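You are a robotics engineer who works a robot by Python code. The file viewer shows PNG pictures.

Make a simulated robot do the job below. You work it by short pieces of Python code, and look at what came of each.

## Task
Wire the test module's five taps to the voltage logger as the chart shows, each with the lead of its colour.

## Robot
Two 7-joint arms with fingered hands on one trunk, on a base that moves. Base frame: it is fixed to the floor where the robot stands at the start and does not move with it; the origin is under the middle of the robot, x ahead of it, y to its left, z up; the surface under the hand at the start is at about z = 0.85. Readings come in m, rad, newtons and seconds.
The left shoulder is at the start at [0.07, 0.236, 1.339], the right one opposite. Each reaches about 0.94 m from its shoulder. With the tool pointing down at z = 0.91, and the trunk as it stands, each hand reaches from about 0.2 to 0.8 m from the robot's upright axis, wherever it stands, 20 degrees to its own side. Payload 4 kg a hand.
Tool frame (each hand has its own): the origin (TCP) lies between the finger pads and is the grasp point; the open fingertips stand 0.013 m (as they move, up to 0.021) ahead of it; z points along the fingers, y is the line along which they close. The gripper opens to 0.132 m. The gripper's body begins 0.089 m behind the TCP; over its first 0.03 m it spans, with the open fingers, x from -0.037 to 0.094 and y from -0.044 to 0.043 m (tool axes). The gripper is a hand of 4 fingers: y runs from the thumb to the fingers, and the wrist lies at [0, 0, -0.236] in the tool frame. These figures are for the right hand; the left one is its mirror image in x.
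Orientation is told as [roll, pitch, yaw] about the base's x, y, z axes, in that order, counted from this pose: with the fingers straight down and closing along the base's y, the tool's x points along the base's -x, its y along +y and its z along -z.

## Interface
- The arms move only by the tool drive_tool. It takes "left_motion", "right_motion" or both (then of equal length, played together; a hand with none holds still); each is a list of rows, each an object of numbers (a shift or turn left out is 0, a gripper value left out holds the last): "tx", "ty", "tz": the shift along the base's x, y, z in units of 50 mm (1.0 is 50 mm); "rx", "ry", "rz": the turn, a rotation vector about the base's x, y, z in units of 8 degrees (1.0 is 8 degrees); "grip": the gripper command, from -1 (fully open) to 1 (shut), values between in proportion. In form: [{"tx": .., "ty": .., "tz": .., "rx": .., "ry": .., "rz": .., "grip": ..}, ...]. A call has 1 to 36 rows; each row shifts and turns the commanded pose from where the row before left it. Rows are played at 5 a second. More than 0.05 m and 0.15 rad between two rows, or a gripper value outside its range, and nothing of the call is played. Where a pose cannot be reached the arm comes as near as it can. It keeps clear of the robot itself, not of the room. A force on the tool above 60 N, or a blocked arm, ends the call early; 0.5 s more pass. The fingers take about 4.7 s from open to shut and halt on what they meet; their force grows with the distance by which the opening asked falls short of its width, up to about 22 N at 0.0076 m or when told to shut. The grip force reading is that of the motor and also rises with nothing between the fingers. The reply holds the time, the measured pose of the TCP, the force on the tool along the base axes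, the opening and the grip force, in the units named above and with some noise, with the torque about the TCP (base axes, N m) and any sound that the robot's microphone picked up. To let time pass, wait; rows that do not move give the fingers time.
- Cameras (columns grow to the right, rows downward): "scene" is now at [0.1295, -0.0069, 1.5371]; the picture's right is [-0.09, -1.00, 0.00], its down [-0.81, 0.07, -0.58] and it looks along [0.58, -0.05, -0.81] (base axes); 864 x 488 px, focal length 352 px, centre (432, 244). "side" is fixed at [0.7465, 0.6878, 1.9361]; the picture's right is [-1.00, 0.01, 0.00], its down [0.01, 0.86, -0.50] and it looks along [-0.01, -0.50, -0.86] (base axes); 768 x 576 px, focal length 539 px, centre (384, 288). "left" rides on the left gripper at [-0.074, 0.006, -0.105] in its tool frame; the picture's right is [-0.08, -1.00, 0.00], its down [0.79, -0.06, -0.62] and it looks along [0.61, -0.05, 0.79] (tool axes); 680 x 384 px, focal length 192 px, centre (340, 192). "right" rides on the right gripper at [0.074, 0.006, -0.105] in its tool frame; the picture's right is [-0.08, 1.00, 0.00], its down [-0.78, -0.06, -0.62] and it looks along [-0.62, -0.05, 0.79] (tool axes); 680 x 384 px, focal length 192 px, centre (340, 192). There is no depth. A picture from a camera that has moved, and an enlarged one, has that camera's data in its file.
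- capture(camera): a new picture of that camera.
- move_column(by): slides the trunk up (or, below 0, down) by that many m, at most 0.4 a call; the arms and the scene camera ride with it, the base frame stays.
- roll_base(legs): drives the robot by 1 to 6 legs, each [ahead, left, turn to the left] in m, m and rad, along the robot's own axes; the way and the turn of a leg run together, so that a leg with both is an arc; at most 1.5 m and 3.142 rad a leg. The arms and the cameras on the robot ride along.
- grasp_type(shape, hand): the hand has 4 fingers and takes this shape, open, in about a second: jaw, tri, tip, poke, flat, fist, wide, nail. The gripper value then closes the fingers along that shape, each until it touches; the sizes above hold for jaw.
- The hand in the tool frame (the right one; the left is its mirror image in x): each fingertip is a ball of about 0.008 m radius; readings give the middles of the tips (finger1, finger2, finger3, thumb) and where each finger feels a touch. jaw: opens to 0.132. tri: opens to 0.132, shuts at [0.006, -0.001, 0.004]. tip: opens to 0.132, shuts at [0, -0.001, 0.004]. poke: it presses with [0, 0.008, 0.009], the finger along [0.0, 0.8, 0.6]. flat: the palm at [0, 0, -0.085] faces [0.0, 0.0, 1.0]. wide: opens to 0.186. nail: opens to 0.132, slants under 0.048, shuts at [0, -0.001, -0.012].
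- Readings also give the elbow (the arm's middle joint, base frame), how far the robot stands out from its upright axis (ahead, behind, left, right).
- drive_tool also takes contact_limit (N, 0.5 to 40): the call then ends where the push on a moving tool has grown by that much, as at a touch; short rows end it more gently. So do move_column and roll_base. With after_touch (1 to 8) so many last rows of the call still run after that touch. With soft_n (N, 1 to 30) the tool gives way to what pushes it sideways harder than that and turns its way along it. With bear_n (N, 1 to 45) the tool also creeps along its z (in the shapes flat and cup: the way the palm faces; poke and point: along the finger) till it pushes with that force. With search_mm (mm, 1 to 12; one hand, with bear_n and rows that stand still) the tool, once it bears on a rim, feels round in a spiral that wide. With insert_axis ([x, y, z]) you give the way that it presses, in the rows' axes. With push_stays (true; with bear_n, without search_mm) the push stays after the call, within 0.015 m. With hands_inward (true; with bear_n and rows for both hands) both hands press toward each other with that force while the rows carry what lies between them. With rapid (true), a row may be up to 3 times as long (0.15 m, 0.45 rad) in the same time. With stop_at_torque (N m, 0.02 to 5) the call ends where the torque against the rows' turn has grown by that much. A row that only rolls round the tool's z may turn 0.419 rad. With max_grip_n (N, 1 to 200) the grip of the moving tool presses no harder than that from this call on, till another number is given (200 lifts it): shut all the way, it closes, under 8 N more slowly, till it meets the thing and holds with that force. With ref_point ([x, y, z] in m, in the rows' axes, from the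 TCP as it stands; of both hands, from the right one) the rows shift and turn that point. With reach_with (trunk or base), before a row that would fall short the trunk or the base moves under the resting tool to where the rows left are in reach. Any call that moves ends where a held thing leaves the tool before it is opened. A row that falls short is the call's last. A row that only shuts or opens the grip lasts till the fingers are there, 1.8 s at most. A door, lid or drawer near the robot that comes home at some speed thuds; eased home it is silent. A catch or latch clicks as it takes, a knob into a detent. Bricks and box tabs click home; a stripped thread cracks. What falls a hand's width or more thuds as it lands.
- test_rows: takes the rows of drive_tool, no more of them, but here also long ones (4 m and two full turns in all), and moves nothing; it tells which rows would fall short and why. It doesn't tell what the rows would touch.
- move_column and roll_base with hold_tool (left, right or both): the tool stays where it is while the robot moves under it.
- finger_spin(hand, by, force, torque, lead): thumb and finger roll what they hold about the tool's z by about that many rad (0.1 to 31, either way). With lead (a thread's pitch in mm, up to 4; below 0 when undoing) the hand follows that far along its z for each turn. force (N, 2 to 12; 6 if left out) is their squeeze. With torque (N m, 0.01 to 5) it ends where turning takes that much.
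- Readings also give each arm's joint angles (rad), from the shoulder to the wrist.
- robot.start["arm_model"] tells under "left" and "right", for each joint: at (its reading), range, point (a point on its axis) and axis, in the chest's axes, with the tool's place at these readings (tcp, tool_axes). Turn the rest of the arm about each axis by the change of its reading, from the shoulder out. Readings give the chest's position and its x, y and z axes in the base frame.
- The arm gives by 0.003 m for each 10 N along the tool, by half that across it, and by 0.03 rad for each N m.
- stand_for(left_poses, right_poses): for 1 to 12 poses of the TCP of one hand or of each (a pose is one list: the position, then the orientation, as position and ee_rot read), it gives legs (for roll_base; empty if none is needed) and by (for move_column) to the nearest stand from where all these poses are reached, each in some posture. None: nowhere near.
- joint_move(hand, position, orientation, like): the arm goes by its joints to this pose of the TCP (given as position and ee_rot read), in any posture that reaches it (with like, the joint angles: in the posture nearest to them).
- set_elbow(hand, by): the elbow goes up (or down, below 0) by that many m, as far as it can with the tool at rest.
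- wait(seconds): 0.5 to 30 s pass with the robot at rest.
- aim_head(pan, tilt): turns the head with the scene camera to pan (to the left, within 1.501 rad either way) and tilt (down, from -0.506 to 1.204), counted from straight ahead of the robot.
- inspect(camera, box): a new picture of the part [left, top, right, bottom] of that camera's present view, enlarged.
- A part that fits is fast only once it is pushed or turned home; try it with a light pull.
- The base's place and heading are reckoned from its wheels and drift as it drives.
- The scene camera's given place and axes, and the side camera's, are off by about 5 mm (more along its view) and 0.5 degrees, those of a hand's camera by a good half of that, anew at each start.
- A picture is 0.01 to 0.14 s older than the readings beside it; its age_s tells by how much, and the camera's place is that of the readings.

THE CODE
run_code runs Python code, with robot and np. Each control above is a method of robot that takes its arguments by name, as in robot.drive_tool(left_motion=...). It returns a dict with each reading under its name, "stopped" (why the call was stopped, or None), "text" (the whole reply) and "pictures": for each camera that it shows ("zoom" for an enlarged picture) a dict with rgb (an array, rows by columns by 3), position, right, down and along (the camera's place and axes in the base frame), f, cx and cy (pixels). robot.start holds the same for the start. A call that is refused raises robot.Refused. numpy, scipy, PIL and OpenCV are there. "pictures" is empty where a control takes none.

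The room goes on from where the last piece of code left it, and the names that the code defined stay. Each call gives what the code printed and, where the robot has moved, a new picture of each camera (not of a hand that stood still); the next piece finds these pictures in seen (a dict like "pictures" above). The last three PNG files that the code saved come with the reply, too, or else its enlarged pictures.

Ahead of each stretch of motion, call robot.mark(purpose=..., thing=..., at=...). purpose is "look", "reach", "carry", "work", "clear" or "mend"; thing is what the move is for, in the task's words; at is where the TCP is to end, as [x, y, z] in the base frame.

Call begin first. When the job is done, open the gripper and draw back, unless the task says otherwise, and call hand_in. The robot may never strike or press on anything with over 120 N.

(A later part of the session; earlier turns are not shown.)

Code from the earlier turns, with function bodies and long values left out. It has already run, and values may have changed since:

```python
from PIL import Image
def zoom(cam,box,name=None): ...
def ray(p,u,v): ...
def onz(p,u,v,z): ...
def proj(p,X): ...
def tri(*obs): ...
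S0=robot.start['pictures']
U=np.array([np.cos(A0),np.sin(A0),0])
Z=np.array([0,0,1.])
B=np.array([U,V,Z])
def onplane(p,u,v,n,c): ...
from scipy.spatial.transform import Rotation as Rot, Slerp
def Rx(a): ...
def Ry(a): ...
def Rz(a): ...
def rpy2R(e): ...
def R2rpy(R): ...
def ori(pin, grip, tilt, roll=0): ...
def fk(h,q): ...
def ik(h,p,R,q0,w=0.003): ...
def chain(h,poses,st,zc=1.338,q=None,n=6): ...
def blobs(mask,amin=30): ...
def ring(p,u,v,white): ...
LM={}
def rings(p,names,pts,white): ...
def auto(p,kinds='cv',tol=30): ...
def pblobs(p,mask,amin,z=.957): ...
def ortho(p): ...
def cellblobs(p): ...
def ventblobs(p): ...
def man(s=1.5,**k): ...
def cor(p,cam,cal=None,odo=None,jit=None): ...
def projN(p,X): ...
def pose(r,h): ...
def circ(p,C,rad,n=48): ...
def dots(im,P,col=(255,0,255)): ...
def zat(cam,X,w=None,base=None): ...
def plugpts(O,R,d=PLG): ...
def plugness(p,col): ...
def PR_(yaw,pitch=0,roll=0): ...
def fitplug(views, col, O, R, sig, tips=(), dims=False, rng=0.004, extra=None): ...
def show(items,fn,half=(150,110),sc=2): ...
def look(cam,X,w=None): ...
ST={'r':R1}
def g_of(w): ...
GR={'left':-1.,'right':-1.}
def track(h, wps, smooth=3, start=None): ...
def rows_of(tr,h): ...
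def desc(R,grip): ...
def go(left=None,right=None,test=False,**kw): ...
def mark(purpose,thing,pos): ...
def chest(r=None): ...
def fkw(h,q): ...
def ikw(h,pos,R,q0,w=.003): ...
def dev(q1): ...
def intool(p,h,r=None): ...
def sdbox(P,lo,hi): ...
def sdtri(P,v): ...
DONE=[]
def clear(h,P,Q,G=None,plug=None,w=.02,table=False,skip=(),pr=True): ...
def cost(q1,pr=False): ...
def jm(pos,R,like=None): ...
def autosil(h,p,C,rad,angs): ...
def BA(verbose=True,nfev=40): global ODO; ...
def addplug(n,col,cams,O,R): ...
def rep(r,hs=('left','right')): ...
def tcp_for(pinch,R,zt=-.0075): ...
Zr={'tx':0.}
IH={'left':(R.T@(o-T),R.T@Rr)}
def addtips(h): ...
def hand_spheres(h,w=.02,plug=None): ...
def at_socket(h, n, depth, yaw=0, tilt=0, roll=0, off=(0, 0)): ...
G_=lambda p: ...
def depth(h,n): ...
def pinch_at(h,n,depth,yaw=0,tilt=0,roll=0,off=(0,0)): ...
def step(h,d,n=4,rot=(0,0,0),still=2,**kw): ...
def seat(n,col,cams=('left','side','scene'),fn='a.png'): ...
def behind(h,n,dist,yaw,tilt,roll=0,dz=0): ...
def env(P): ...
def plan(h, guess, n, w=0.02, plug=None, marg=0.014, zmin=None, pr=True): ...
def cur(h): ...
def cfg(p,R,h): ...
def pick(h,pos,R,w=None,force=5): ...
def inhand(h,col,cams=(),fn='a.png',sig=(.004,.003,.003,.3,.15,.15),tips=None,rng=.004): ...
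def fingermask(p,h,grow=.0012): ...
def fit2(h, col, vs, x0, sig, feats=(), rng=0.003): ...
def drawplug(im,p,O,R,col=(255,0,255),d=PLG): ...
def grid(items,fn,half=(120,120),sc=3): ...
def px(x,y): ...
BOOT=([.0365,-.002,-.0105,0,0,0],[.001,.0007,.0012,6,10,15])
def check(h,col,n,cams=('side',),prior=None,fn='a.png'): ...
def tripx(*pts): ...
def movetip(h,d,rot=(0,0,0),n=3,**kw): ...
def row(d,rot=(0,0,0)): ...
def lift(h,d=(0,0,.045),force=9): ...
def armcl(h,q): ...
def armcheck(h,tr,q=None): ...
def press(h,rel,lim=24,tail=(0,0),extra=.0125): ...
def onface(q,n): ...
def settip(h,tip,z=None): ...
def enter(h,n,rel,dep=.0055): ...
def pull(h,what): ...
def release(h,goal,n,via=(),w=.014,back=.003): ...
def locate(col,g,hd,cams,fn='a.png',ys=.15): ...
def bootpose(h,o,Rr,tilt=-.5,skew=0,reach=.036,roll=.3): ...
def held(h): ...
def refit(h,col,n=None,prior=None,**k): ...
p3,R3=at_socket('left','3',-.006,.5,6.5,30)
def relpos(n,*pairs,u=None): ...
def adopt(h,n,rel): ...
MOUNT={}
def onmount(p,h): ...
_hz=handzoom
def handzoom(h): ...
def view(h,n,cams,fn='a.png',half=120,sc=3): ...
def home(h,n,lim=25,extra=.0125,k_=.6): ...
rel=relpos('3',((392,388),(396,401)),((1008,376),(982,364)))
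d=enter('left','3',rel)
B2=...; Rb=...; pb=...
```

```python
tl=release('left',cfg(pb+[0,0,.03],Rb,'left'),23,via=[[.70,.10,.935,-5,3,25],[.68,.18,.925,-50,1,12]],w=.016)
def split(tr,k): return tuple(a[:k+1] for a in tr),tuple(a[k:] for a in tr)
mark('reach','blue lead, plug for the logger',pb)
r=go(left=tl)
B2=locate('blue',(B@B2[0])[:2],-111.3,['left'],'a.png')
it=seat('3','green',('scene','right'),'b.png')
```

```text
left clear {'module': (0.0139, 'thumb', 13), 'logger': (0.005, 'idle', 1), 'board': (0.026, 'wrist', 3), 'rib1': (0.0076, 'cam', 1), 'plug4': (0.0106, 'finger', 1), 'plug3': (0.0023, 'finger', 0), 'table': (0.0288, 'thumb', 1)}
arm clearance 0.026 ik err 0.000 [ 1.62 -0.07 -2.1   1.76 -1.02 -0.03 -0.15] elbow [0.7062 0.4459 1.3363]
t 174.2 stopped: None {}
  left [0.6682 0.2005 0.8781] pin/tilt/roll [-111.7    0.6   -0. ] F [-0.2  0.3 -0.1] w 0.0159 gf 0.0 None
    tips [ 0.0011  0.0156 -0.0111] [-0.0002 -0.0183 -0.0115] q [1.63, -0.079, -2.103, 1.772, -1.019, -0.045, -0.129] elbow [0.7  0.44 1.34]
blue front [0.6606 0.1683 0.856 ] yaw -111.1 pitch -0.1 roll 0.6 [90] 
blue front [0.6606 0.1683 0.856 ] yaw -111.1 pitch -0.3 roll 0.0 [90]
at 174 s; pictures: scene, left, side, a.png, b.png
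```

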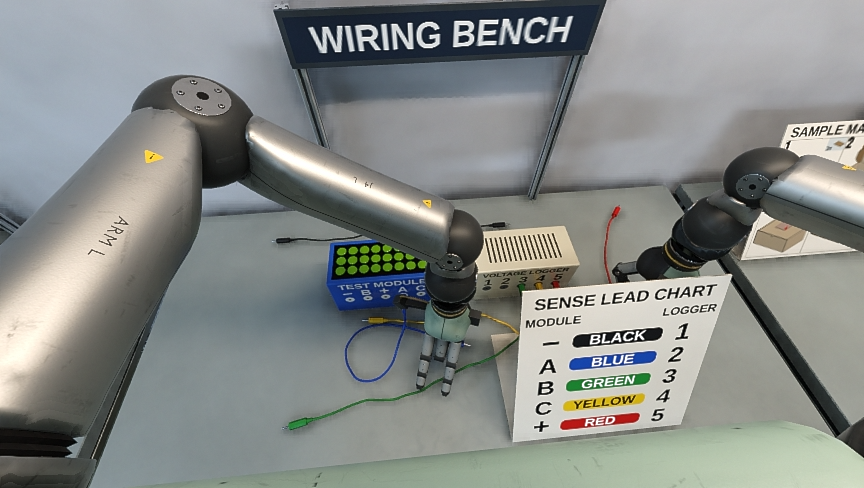

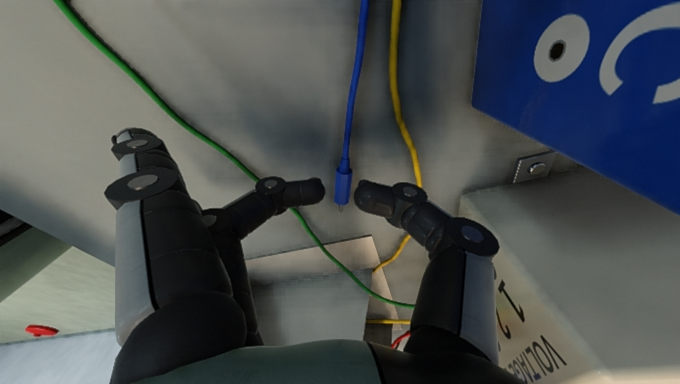

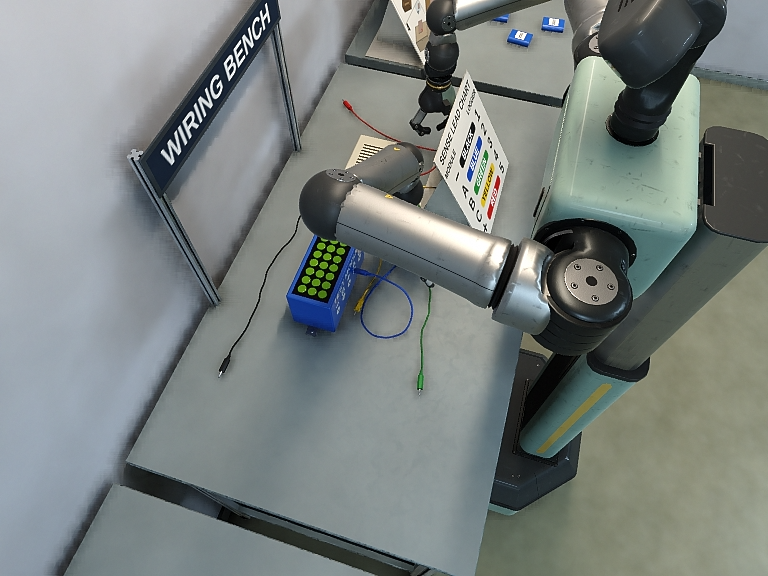

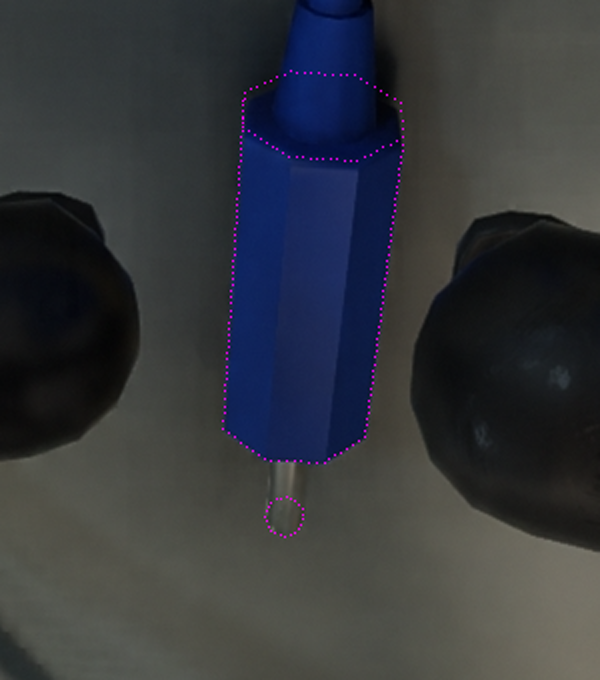

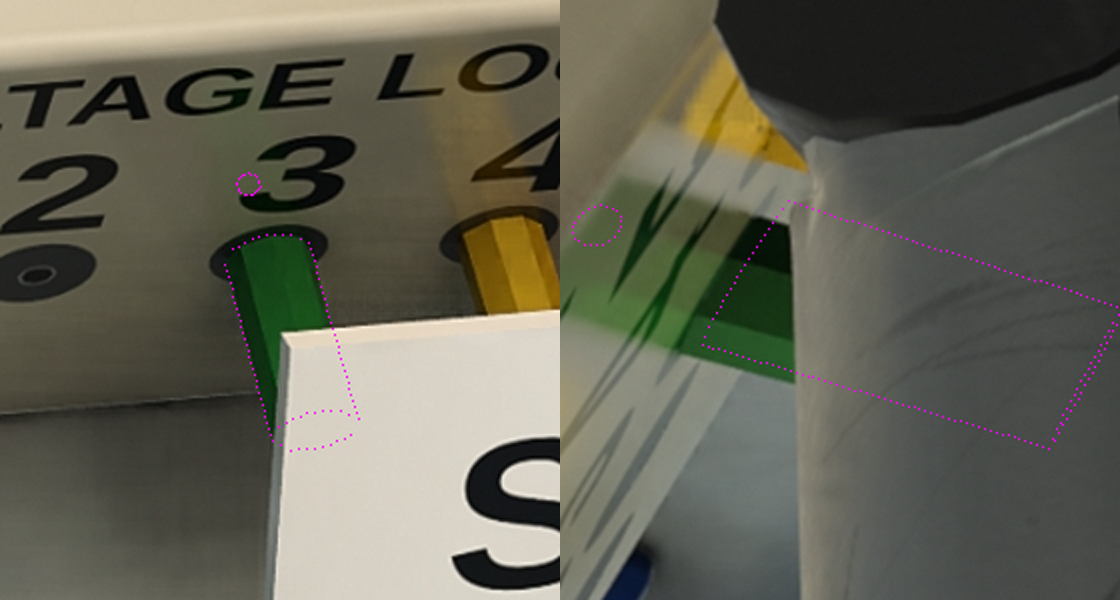

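```python
def pick(h,pos,R,w=None,force=5):
    T,_=pose(ST['r'],h);b=B@T;n=max(2,int(np.ceil(np.linalg.norm(b-pos-[0,0,.012])/.005)))
    r=go(**{h:track(h,[(pos+[0,0,.012],R,w,n),(pos+[0,0,.0025],R,None,3)],smooth=1)},contact_limit=5)
    if r['stopped']: return r
    e=np.clip(pos-B@pose(r,h)[0],-.003,.003)*.8
    r=robot.drive_tool(**{h+'_motion':[row([e[0],e[1],-.0012]),row([0,0,-.0018]),Zr,Zr]},bear_n=3,insert_axis=[0,0,-1]);rep(r,[h])
    r=robot.drive_tool(**{h+'_motion':[{'grip':1.},Zr]},max_grip_n=force);GR[h]=1.;rep(r,[h]);return r
pb,Rb=bootpose('left',*B2,tilt=1.5,reach=.0362)
r=pick('left',pb,Rb)
if held('left'):
    mark('carry','blue lead, plug for logger socket 2',[.704,.066,.892])
    r=lift('left',(-.005,0,.045));check('left','blue',None,cams=(),prior=([.035,-.002,-.0095,0,-3,0],[.0015,.001,.0008,6,6,15]))
```

```text
t 175.9 stopped: None {}
  left [0.6726 0.2021 0.8502] pin/tilt/roll [-111.     1.7    0.6] F [0.5 0.5 0.4] w 0.0159 gf 0.0 None
    tips [ 0.0011  0.0156 -0.0111] [-0.0002 -0.0183 -0.0115] q [1.574, -0.073, -2.14, 1.714, -0.977, -0.063, -0.176] elbow [0.71 0.45 1.32]
t 177.2 stopped: None {'left_mean force': [-0.21, 0.08, 4.05], 'right_mean force': [0.13, -0.1, -0.07]}
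  left [0.6715 0.2025 0.8467] pin/tilt/roll [-111.     1.7    0.7] F [ 0.4 -0.9  2.9] w 0.0162 gf 0.2 [None, [-0.0032, 0.0132, -0.0026], None, [0.0, -0.0183, -0.0028]]
    tips [ 0.0011  0.0156 -0.0111] [ 0.0001 -0.0181 -0.013 ] q [1.567, -0.075, -2.143, 1.707, -0.976, -0.063, -0.18] elbow [0.71 0.44 1.31]
t 178.9 stopped: None {'left_mean force': [-0.23, 0.45, 3.62], 'right_mean force': [0.09, 0.04, 0.14]}
  left [0.6699 0.2038 0.8474] pin/tilt/roll [-111.1    1.7    1.7] F [-2.8  2.4  6.6] w 0.0021 gf 5.1 [[-0.0223, 0.0955, 0.0003], [0.0008, 0.001, -0.0098], [0.0227, 0.0947, 0.0018], [0.0008, -0.0053, -0.0111]]
    tips [-0.0006  0.0062 -0.0111] [-0.0004 -0.0125 -0.0128] q [1.567, -0.077, -2.142, 1.702, -0.981, -0.045, -0.185] elbow [0.71 0.44 1.32]
t 180.4 stopped: None {}
  left [0.6669 0.2024 0.8925] pin/tilt/roll [-111.     1.8    0.6] F [-0.  -0.2 -0.6] w 0.0012 gf 3.7 [None, [0.0009, 0.0004, -0.0104], None, [0.0016, -0.0049, -0.0106]]
    tips [-0.0006  0.0062 -0.0111] [-0.0006 -0.0113 -0.0129] q [1.646, -0.042, -2.068, 1.808, -1.035, -0.028, -0.12] elbow [0.71 0.46 1.35]
reach 0.0359 y -0.0025 z -0.0095 yaw -1.0 pitch -2.9 roll 8.9 [53] tip [0.6507 0.1555 0.9011]
at 180 s; pictures: scene, left, side, a.png
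```

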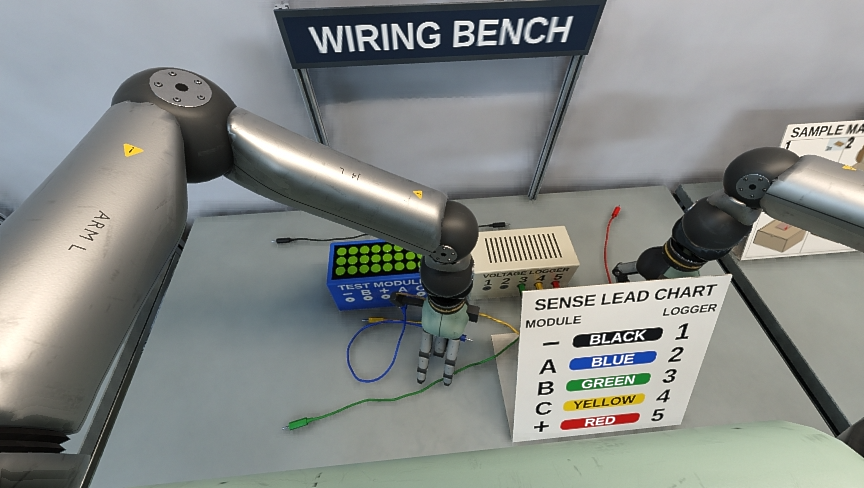

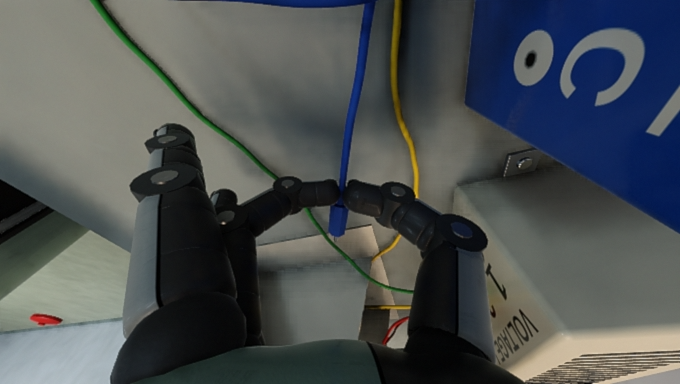

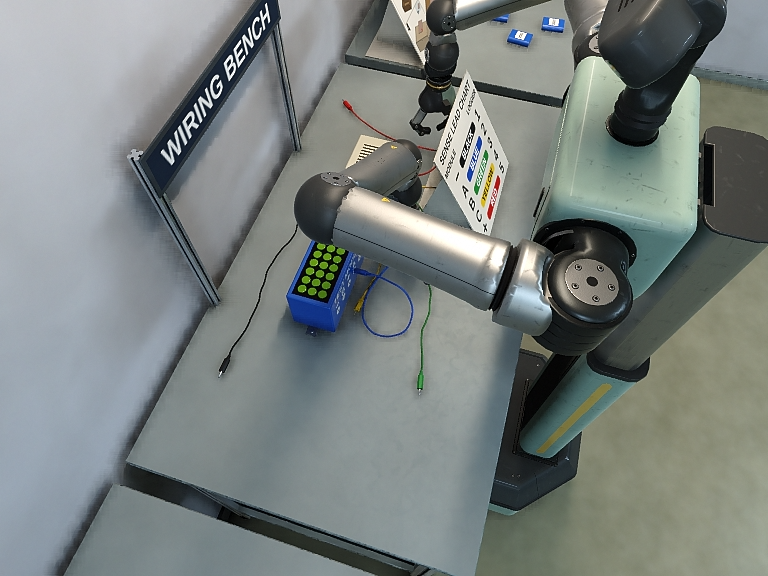

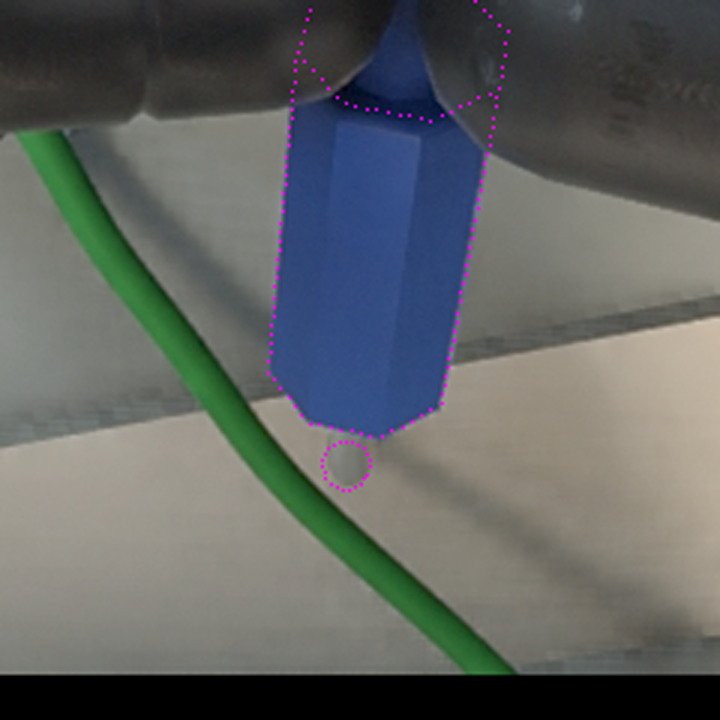

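```python
refit('left','blue',rear=(378,129),tip=(347,466),front=(343,430))
p2,R2=at_socket('left','2',-.006,.5,5.5,25)
wp=plan('left',[cur('left'),[.675,.17,.915,-55,2,12],[.69,.12,.92,-8,3,23],cfg(p2,R2,'left')],24,plug=IH['left'],marg=.016,pr=False)
tl=track('left',wp,smooth=1);b=clear('left',*tl,plug=IH['left'],table=True);armcheck('left',tl)
pe,_=at_socket('left','2',.015,.5,5.5,25);clear('left',[B.T@pe],[R2],plug=IH['left'],skip=('pin','plug'))
if min(v[0] for v in b.values())>.004:
    r=go(left=tl,max_grip_n=13)
    check('left','blue','2',cams=(),fn='b.png');view('left','2',('left','right'))
```

```text
reach 0.0375 y -0.0023 z -0.0093 yaw -0.6 pitch -4.2 roll 11.3 [54] tip [0.6503 0.154  0.8996]
left clear {'module': (0.016, 'thumb', 8), 'logger': (0.0063, 'pin', 24), 'board': (0.015, 'cam', 22), 'rib1': (0.0155, 'idle', 21), 'plug4': (0.0112, 'idle', 24), 'plug5': (0.0248, 'idle', 24), 'plug3': (0.0093, 'finger', 24)}
arm clearance 0.026 ik err 0.000 [ 1.27  0.03 -1.75  1.63 -0.93 -0.39  1.47] elbow [0.691  0.476  1.2274]
left clear {'logger': (0.0039, 'idle', 0), 'plug4': (0.011, 'idle', 0), 'plug5': (0.0237, 'idle', 0), 'plug3': (0.0075, 'finger', 0)}
t 185.6 stopped: None {}
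  left [0.7002 0.0657 0.8891] pin/tilt/roll [ 0.9  5.  24.9] F [-0.5 -0.4  0.2] w 0.0012 gf 6.6 [None, [0.0007, 0.002, -0.0092], None, [0.0006, -0.0041, -0.0099]]
    tips [-0.0006  0.0062 -0.0111] [-0.0003 -0.0117 -0.0128] q [1.274, 0.03, -1.754, 1.637, -0.93, -0.391, 1.478] elbow [0.69 0.48 1.23]
reach 0.0377 y -0.0023 z -0.0092 yaw -0.2 pitch -8.1 roll 16.3 [50] tip [0.751  0.0711 0.894 ]
  tip in socket (mm) [-5.7 -1.2 -5.9] pinch [-57.3  -0.7  -3.5] torque [-0.01 -0.03  0.03]
  tip in socket (mm) [-5.7 -1.2 -5.9] pinch [-57.3  -0.7  -3.5] torque [-0.01 -0.03  0.03]
at 186 s; pictures: scene, left, side, b.png, a.png
```

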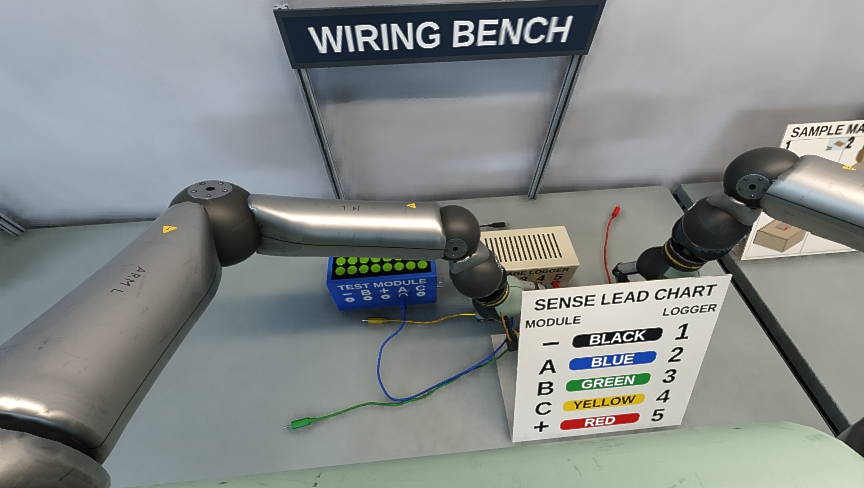

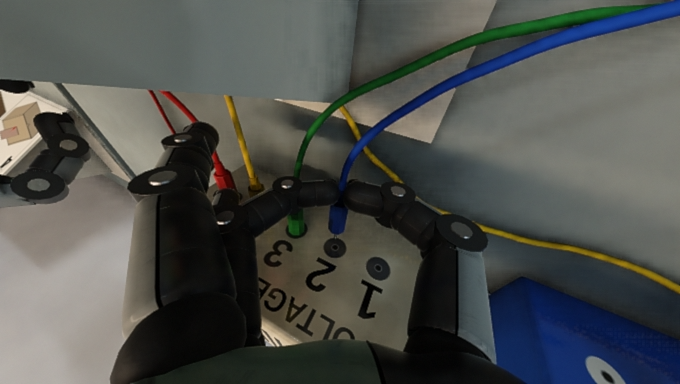

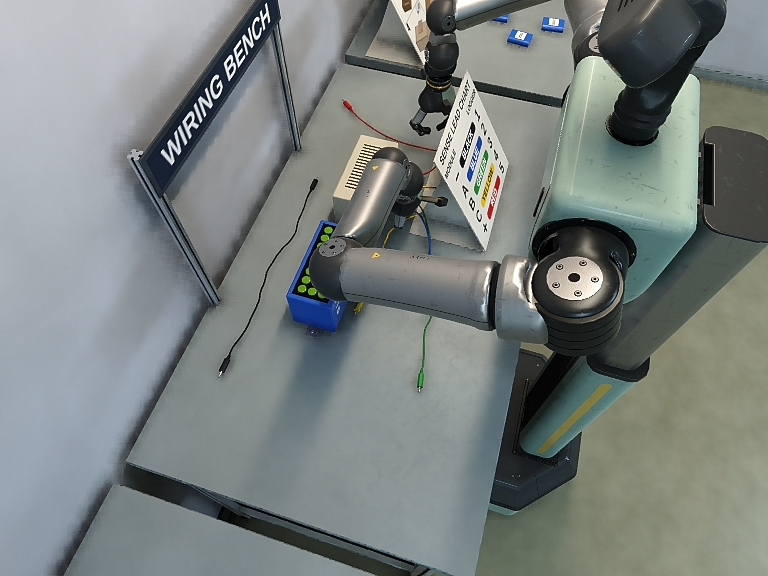

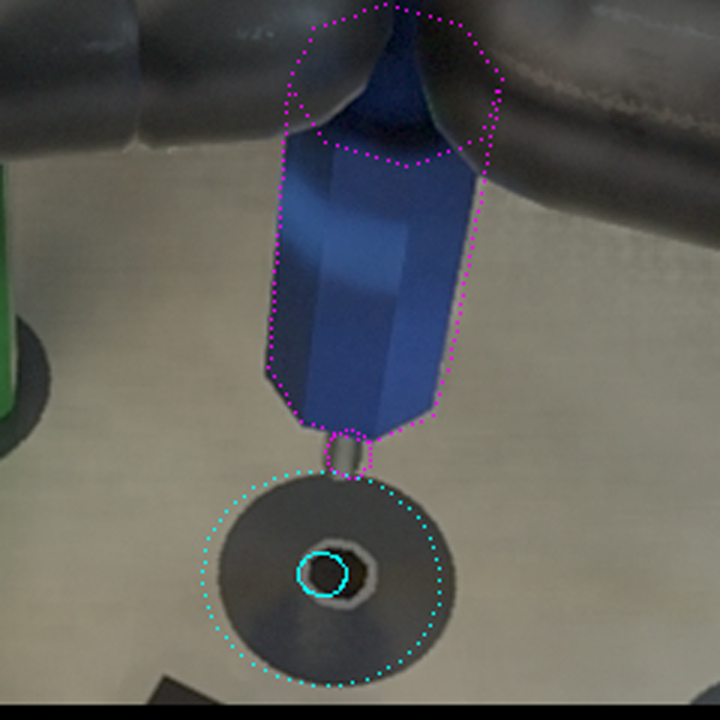

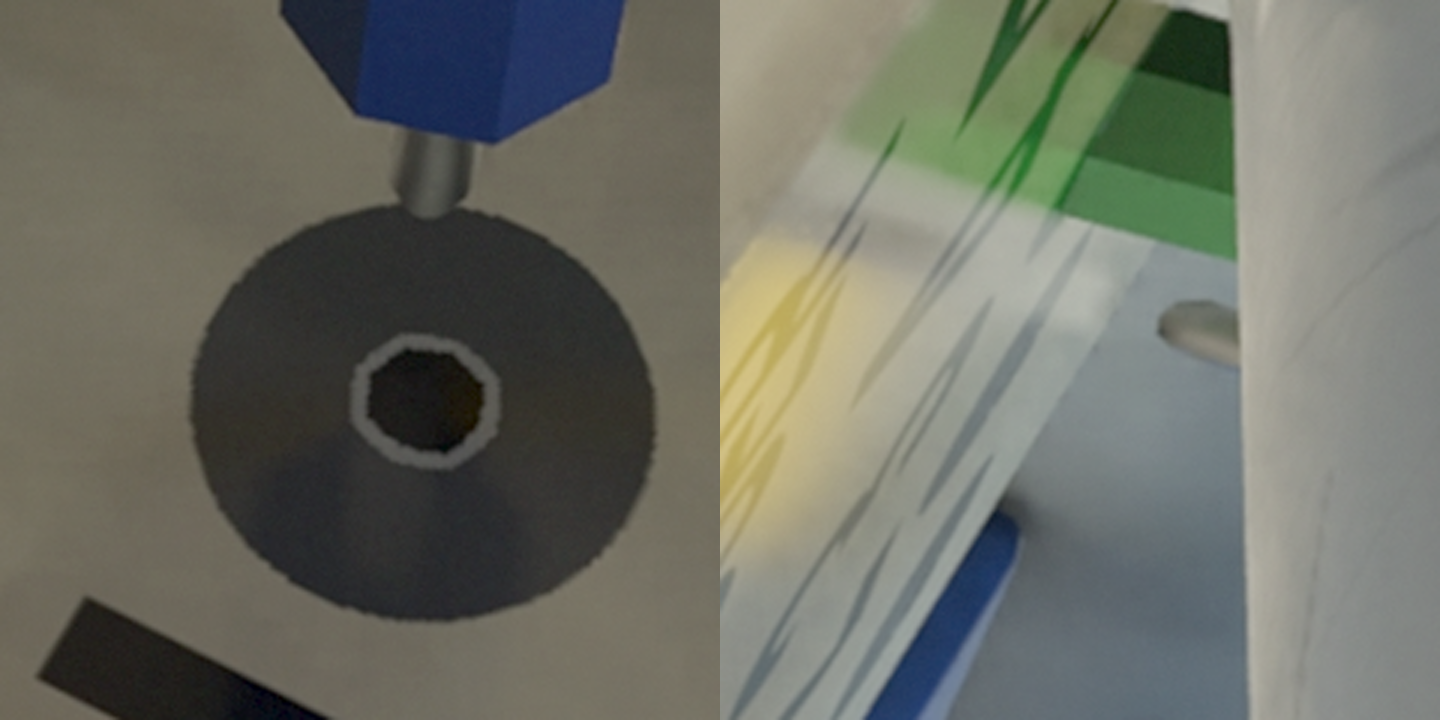

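```python
rel=relpos('2',((428,205),(425,401)),((1161,324),(1006,371)));adopt('left','2',rel)
mark('work','blue lead, plug into logger socket 2',p2+[.02,0,0])
r=movetip('left',np.array([-.002,0,0])-rel,n=3,still=0,contact_limit=3)
view('left','2',('left','right'))
```

```text
tip from socket (mm) [-6.4 -2.4 -4.1] [0.0001, 0.0001]
plug heading/pitch [-1.944  -0.7475] [ 0.0366 -0.0008 -0.0048]
t 186.7 stopped: None {}
  left [0.7045 0.0675 0.8939] pin/tilt/roll [ 0.9  5.  25. ] F [-0.1 -0.  -0.1] w 0.0012 gf 6.8 [None, [0.0013, 0.0023, -0.0095], None, [0.0002, -0.005, -0.0102]]
    tips [-0.0006  0.0062 -0.0111] [-0.0003 -0.0117 -0.0128] q [1.281, 0.038, -1.747, 1.641, -0.937, -0.382, 1.475] elbow [0.69 0.48 1.23]
  tip in socket (mm) [-2.2 -0.6  0.7] pinch [-53.1   1.1   1.3] torque [0.01 0.   0.02]
at 187 s; pictures: scene, left, side, a.png
```

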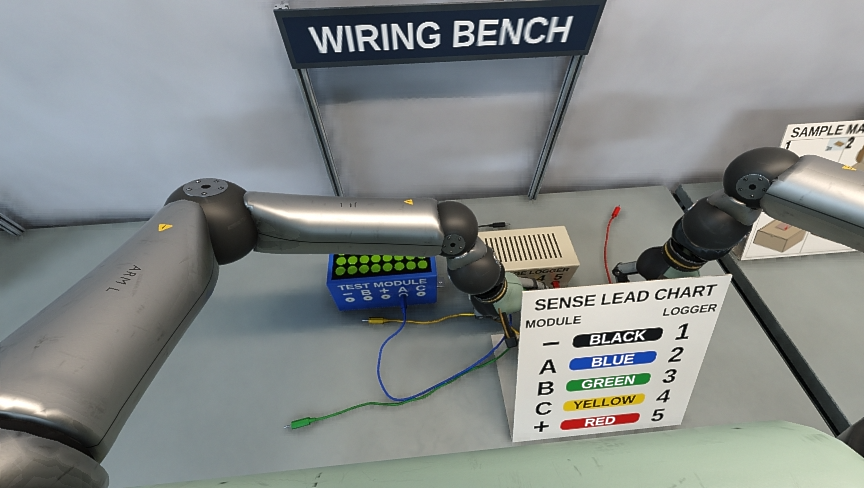

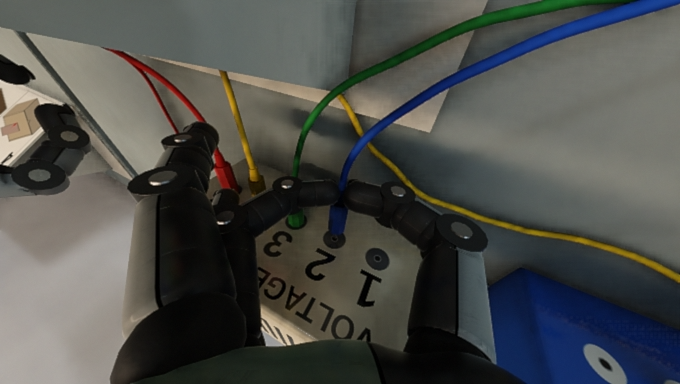

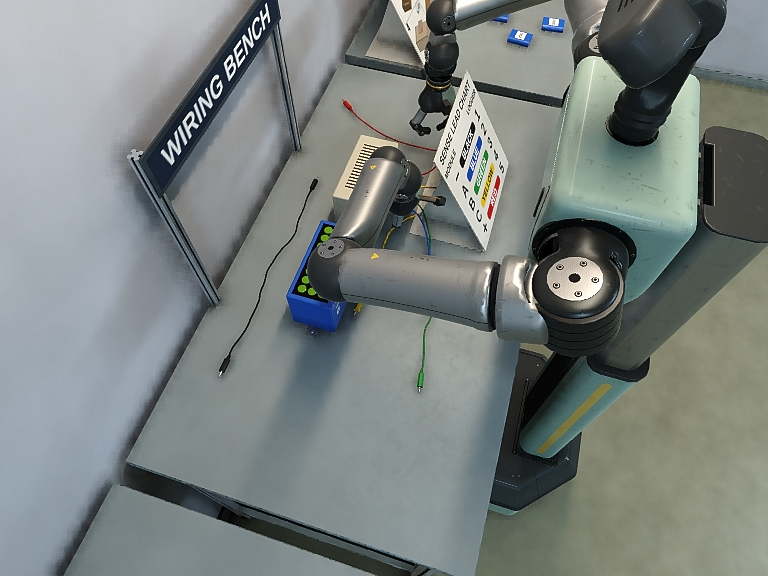

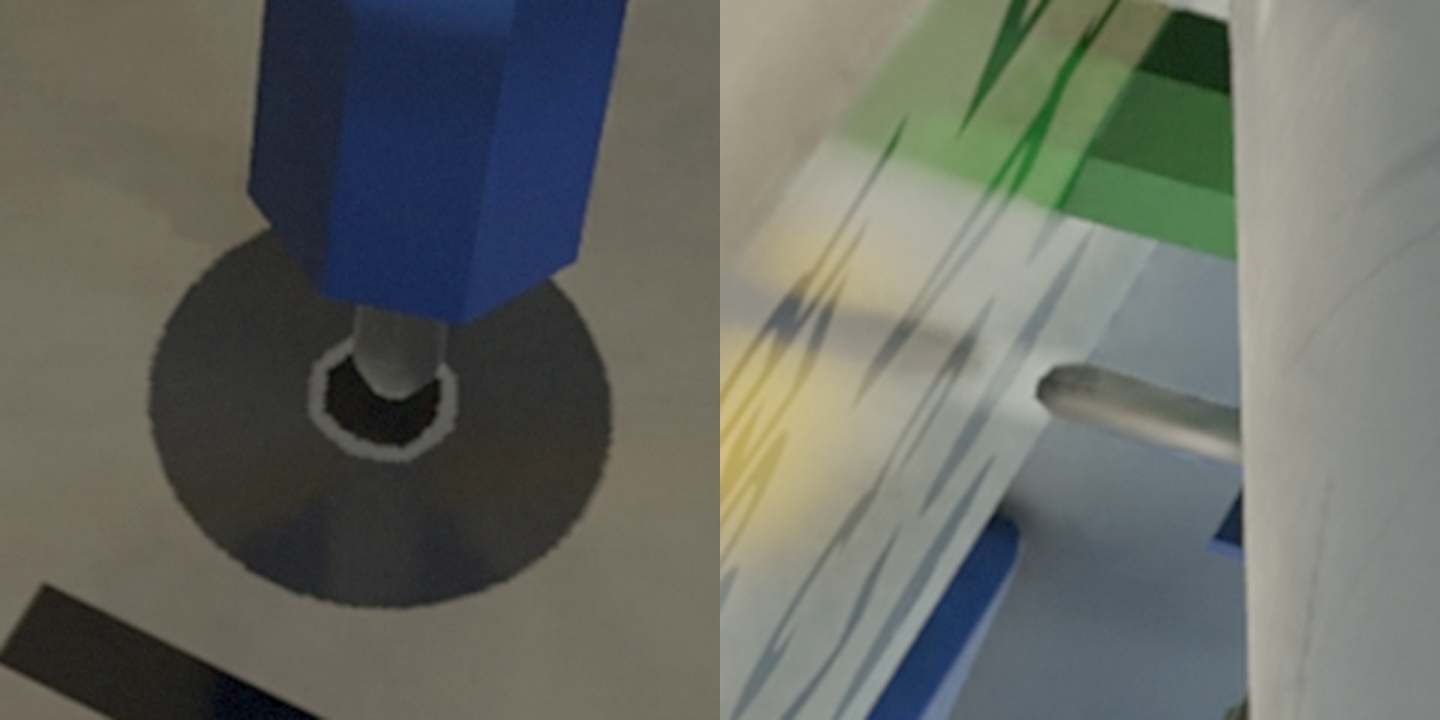

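```python
rel=relpos('2',((397,385),(383,393)),((1038,388),(1007,371))); print(rel)
d=enter('left','2',rel); print(d)
if d[0]>.0025:
    r=home('left','2',k_=.5)
```

```text
tip from socket (mm) [-1.9  0.7  0.4] [0.0002, 0.0002]
[-0.0019  0.0007  0.0004]
t 188.8 stopped: None {}
  left [0.7107 0.0676 0.8947] pin/tilt/roll [ 0.9  4.9 25. ] F [-3.   0.2 -0.7] w 0.0004 gf 11.5 [None, [0.0015, 0.002, -0.0091], None, [0.0007, -0.0044, -0.0105]]
    tips [-0.0006  0.0062 -0.0111] [-0.0003 -0.0111 -0.013 ] q [1.283, 0.035, -1.744, 1.618, -0.934, -0.368, 1.461] elbow [0.69 0.48 1.23]
  tip in socket (mm) [ 4.  -0.5  1.4] pinch [-46.9   1.2   2.1] torque [-0.04  0.01  0.02]
[ 0.004  -0.0005  0.0014]
t 192.0 stopped: None {'left_mean force': [-18.62, 9.85, -0.33], 'right_mean force': [-0.19, -0.41, 0.15], 'heard': 'snap'}
  left [0.723  0.0656 0.8928] pin/tilt/roll [ 0.8  4.7 25.1] F [-20.9   4.3   0.3] w 0.0 gf 13.0 [None, [0.0008, 0.0, -0.009], None, [0.0022, -0.006, -0.0085]]
    tips [ 0.0006  0.0053 -0.0109] [-0.0003 -0.0111 -0.013 ] q [1.285, 0.028, -1.737, 1.564, -0.93, -0.326, 1.419] elbow [0.7  0.48 1.23]
  tip in socket (mm) [16.4 -2.8 -0.7] pinch [-34.5  -0.8   0.2] torque [-0.03 -0.09  0.14]
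at 192 s; pictures: scene, left, side
```

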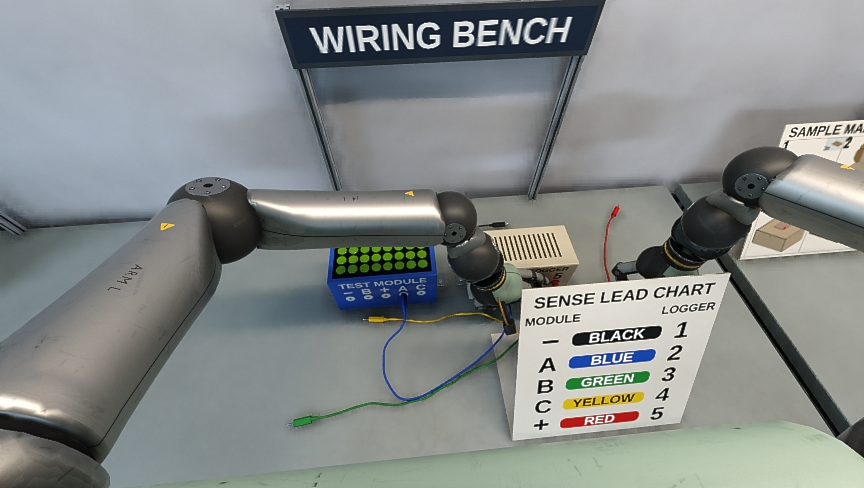

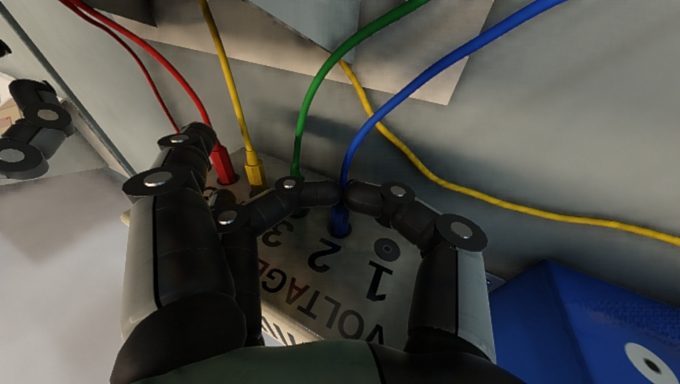

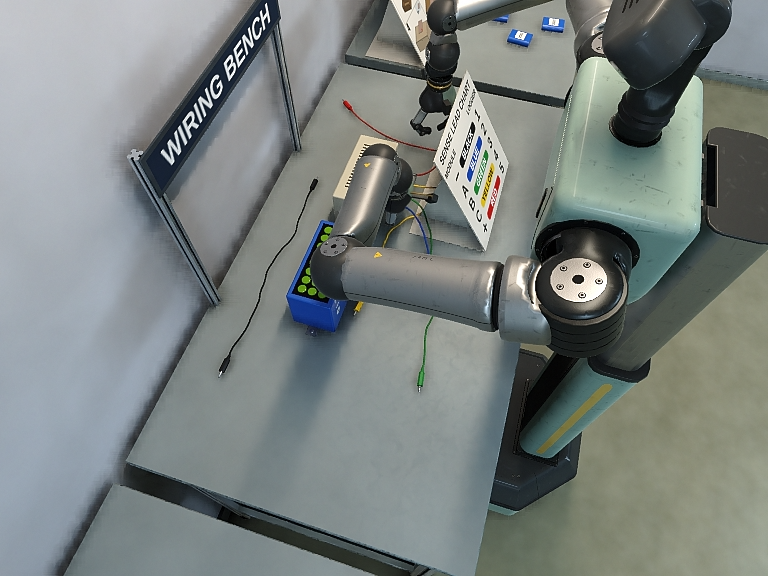

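```python
import inspect as _i
f=pull('left','blue plug in logger socket 2')
```

```text
t 193.6 stopped: None {'left_mean force': [2.68, -0.58, 0.37], 'right_mean force': [-0.13, -0.15, -0.02]}
  left [0.7204 0.0672 0.8945] pin/tilt/roll [ 0.9  5.1 25.1] F [3.  0.8 0.3] w 0.0 gf 5.2 [None, [0.0007, 0.0016, -0.0082], None, [0.0005, -0.0042, -0.0087]]
    tips [-0.0009  0.0076 -0.0107] [ 0.0003 -0.0114 -0.0122] q [1.281, 0.035, -1.733, 1.597, -0.937, -0.358, 1.44] elbow [0.69 0.48 1.23]
pull [2.7276 0.2813 0.37  ]
at 194 s; pictures: scene, side
```

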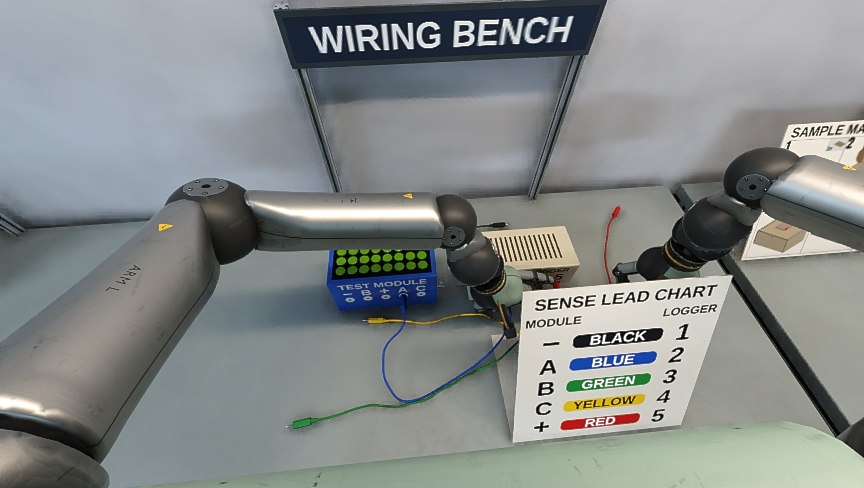

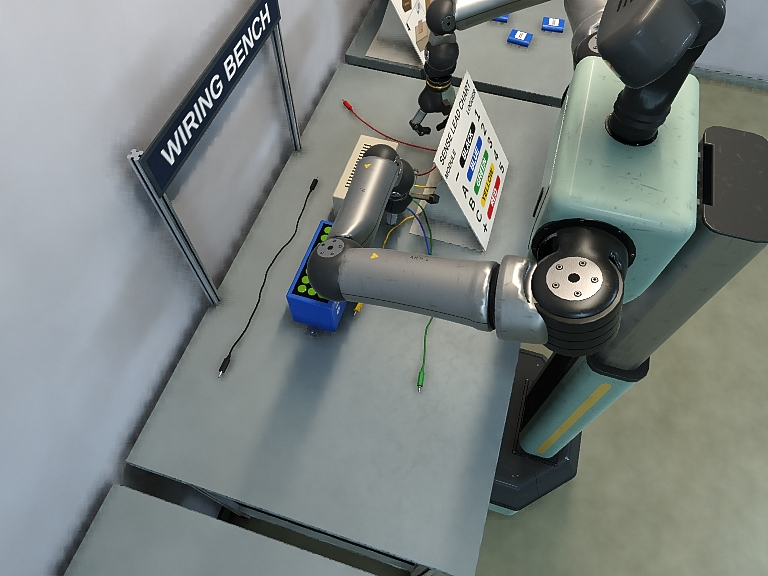

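```python
DONE.append('2')
p1=zoom('scene',[280,260,540,440],'a.png');p2=zoom('side',[330,200,490,400],'b.png')
print(p1['rgb'].shape,p2['rgb'].shape)
```

```text
(488, 864, 3) (576, 768, 3)
at 194 s; pictures: a.png, b.png
```

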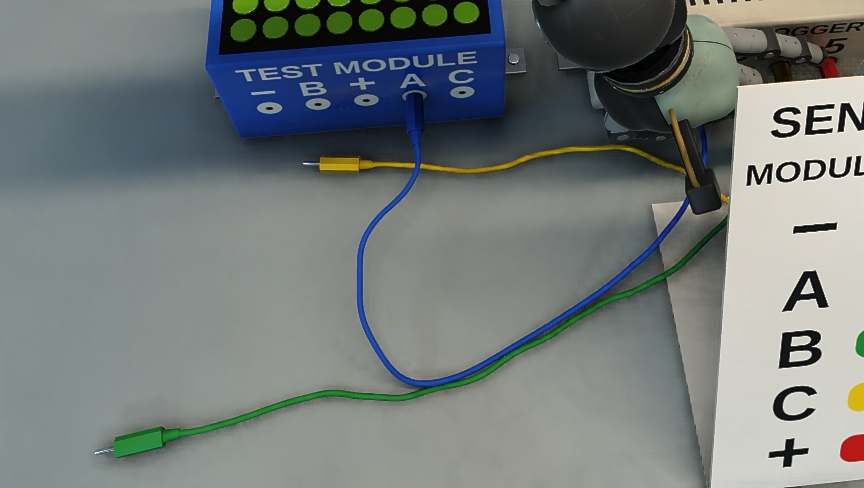

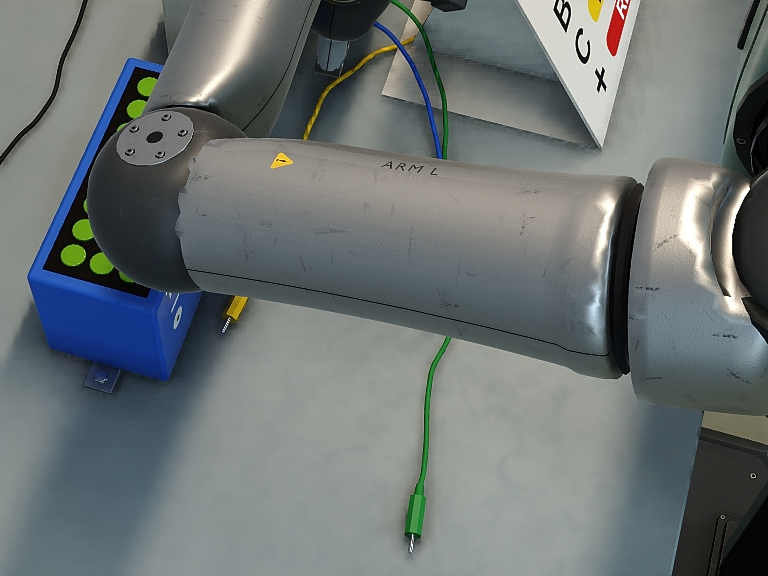

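```python
q1=cor(p1,'scene')
for nm,pts in (('yellow',[(303,164),(319,163),(360,163),(372,164),(420,167),(480,170),(540,155),(620,148)]),('blue',[(413,180),(400,197),(380,215),(366,235),(360,265),(360,300),(375,350),(420,384),(500,352),(600,296)]),('green',[(96,453),(116,447),(164,436),(180,433),(330,394),(400,397)])):
    print(nm,[tuple(np.round(B@onz(q1,u,v,.856 if i<4 and nm!='blue' else .852),4)[:2]) for i,(u,v) in enumerate(pts)])
oy,Ry_=locate('yellow',(.717,.36),90,['scene','side'],'a.png');print(B@oy,B@Ry_[:,0])
pr_=look('right',LM['C']-U*.01);Image.fromarray(pr_['rgb']).save('b.png');print(B@pr_['position'],pr_['f'])
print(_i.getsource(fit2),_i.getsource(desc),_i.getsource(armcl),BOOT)
```

```text
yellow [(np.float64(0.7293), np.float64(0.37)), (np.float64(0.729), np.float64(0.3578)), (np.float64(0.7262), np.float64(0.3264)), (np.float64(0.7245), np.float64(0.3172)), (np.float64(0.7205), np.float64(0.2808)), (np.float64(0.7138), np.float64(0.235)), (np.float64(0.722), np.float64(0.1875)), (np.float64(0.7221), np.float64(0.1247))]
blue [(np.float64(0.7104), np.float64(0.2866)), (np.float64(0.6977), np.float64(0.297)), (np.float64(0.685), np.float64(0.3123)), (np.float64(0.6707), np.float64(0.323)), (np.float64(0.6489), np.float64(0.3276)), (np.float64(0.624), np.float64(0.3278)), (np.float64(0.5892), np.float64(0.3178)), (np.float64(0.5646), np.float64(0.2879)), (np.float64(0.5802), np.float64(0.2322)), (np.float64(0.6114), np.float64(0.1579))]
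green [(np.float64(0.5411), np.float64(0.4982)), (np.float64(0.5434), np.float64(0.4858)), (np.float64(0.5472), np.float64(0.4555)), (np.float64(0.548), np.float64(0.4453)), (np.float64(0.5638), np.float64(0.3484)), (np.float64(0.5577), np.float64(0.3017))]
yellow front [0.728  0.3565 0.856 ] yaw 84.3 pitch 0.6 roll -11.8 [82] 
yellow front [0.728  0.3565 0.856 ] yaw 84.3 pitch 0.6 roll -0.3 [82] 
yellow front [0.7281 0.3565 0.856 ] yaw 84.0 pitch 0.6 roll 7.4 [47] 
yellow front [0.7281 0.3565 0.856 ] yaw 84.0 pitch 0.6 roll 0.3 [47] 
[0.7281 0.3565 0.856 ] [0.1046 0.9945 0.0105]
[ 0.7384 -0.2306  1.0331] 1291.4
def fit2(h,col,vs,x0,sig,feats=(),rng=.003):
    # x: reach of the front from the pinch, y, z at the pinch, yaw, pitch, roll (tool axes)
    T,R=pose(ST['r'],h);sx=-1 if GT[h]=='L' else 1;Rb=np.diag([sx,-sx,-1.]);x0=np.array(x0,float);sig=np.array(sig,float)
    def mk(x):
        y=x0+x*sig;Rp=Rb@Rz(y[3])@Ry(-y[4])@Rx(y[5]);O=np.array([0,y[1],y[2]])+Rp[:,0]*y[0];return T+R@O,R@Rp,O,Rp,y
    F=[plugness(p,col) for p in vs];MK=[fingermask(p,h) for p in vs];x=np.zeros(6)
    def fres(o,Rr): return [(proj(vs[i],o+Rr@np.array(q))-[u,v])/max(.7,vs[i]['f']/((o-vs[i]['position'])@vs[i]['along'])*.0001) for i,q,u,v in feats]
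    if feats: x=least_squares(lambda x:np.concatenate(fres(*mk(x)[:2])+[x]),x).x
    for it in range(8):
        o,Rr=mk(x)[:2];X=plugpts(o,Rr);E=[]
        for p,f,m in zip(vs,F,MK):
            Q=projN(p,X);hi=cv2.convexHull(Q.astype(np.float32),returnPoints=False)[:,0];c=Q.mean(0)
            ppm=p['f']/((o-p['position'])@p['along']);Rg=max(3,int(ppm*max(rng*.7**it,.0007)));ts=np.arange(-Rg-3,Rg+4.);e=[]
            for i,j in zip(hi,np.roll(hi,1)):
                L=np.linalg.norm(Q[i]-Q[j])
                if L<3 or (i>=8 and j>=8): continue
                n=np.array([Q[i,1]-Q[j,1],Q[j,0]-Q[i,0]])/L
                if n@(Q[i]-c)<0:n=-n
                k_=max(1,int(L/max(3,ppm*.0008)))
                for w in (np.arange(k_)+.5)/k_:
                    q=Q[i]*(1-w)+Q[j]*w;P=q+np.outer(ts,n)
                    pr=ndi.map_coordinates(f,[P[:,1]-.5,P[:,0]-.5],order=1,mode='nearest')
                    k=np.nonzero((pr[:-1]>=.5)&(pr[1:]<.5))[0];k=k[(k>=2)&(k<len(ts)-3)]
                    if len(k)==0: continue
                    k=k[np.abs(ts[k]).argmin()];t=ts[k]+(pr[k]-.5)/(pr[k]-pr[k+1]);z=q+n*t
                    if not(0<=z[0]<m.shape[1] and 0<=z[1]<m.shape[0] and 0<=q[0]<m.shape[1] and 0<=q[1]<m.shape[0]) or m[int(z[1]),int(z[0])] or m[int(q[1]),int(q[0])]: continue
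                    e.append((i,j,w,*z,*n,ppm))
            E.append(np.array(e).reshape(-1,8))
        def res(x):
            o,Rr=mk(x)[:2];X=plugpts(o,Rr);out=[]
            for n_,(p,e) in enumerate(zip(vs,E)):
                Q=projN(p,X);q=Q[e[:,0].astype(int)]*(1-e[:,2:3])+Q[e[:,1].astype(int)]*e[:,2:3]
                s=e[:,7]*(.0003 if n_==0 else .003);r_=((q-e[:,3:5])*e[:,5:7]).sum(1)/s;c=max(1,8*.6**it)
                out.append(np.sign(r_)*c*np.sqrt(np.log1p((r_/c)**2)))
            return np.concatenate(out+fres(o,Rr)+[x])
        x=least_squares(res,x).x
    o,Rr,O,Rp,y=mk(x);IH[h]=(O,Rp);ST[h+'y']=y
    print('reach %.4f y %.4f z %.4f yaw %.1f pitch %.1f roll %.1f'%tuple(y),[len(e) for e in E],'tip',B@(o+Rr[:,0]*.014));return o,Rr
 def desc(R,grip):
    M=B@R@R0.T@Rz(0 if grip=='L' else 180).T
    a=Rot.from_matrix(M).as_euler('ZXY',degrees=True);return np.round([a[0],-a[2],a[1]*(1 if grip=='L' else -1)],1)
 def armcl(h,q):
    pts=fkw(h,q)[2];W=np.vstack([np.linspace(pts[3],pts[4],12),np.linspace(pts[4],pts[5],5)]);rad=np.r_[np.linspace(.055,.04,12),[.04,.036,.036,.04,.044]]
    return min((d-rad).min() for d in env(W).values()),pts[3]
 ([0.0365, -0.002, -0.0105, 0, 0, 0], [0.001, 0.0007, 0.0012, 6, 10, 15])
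at 194 s; pictures: a.png, b.png
```

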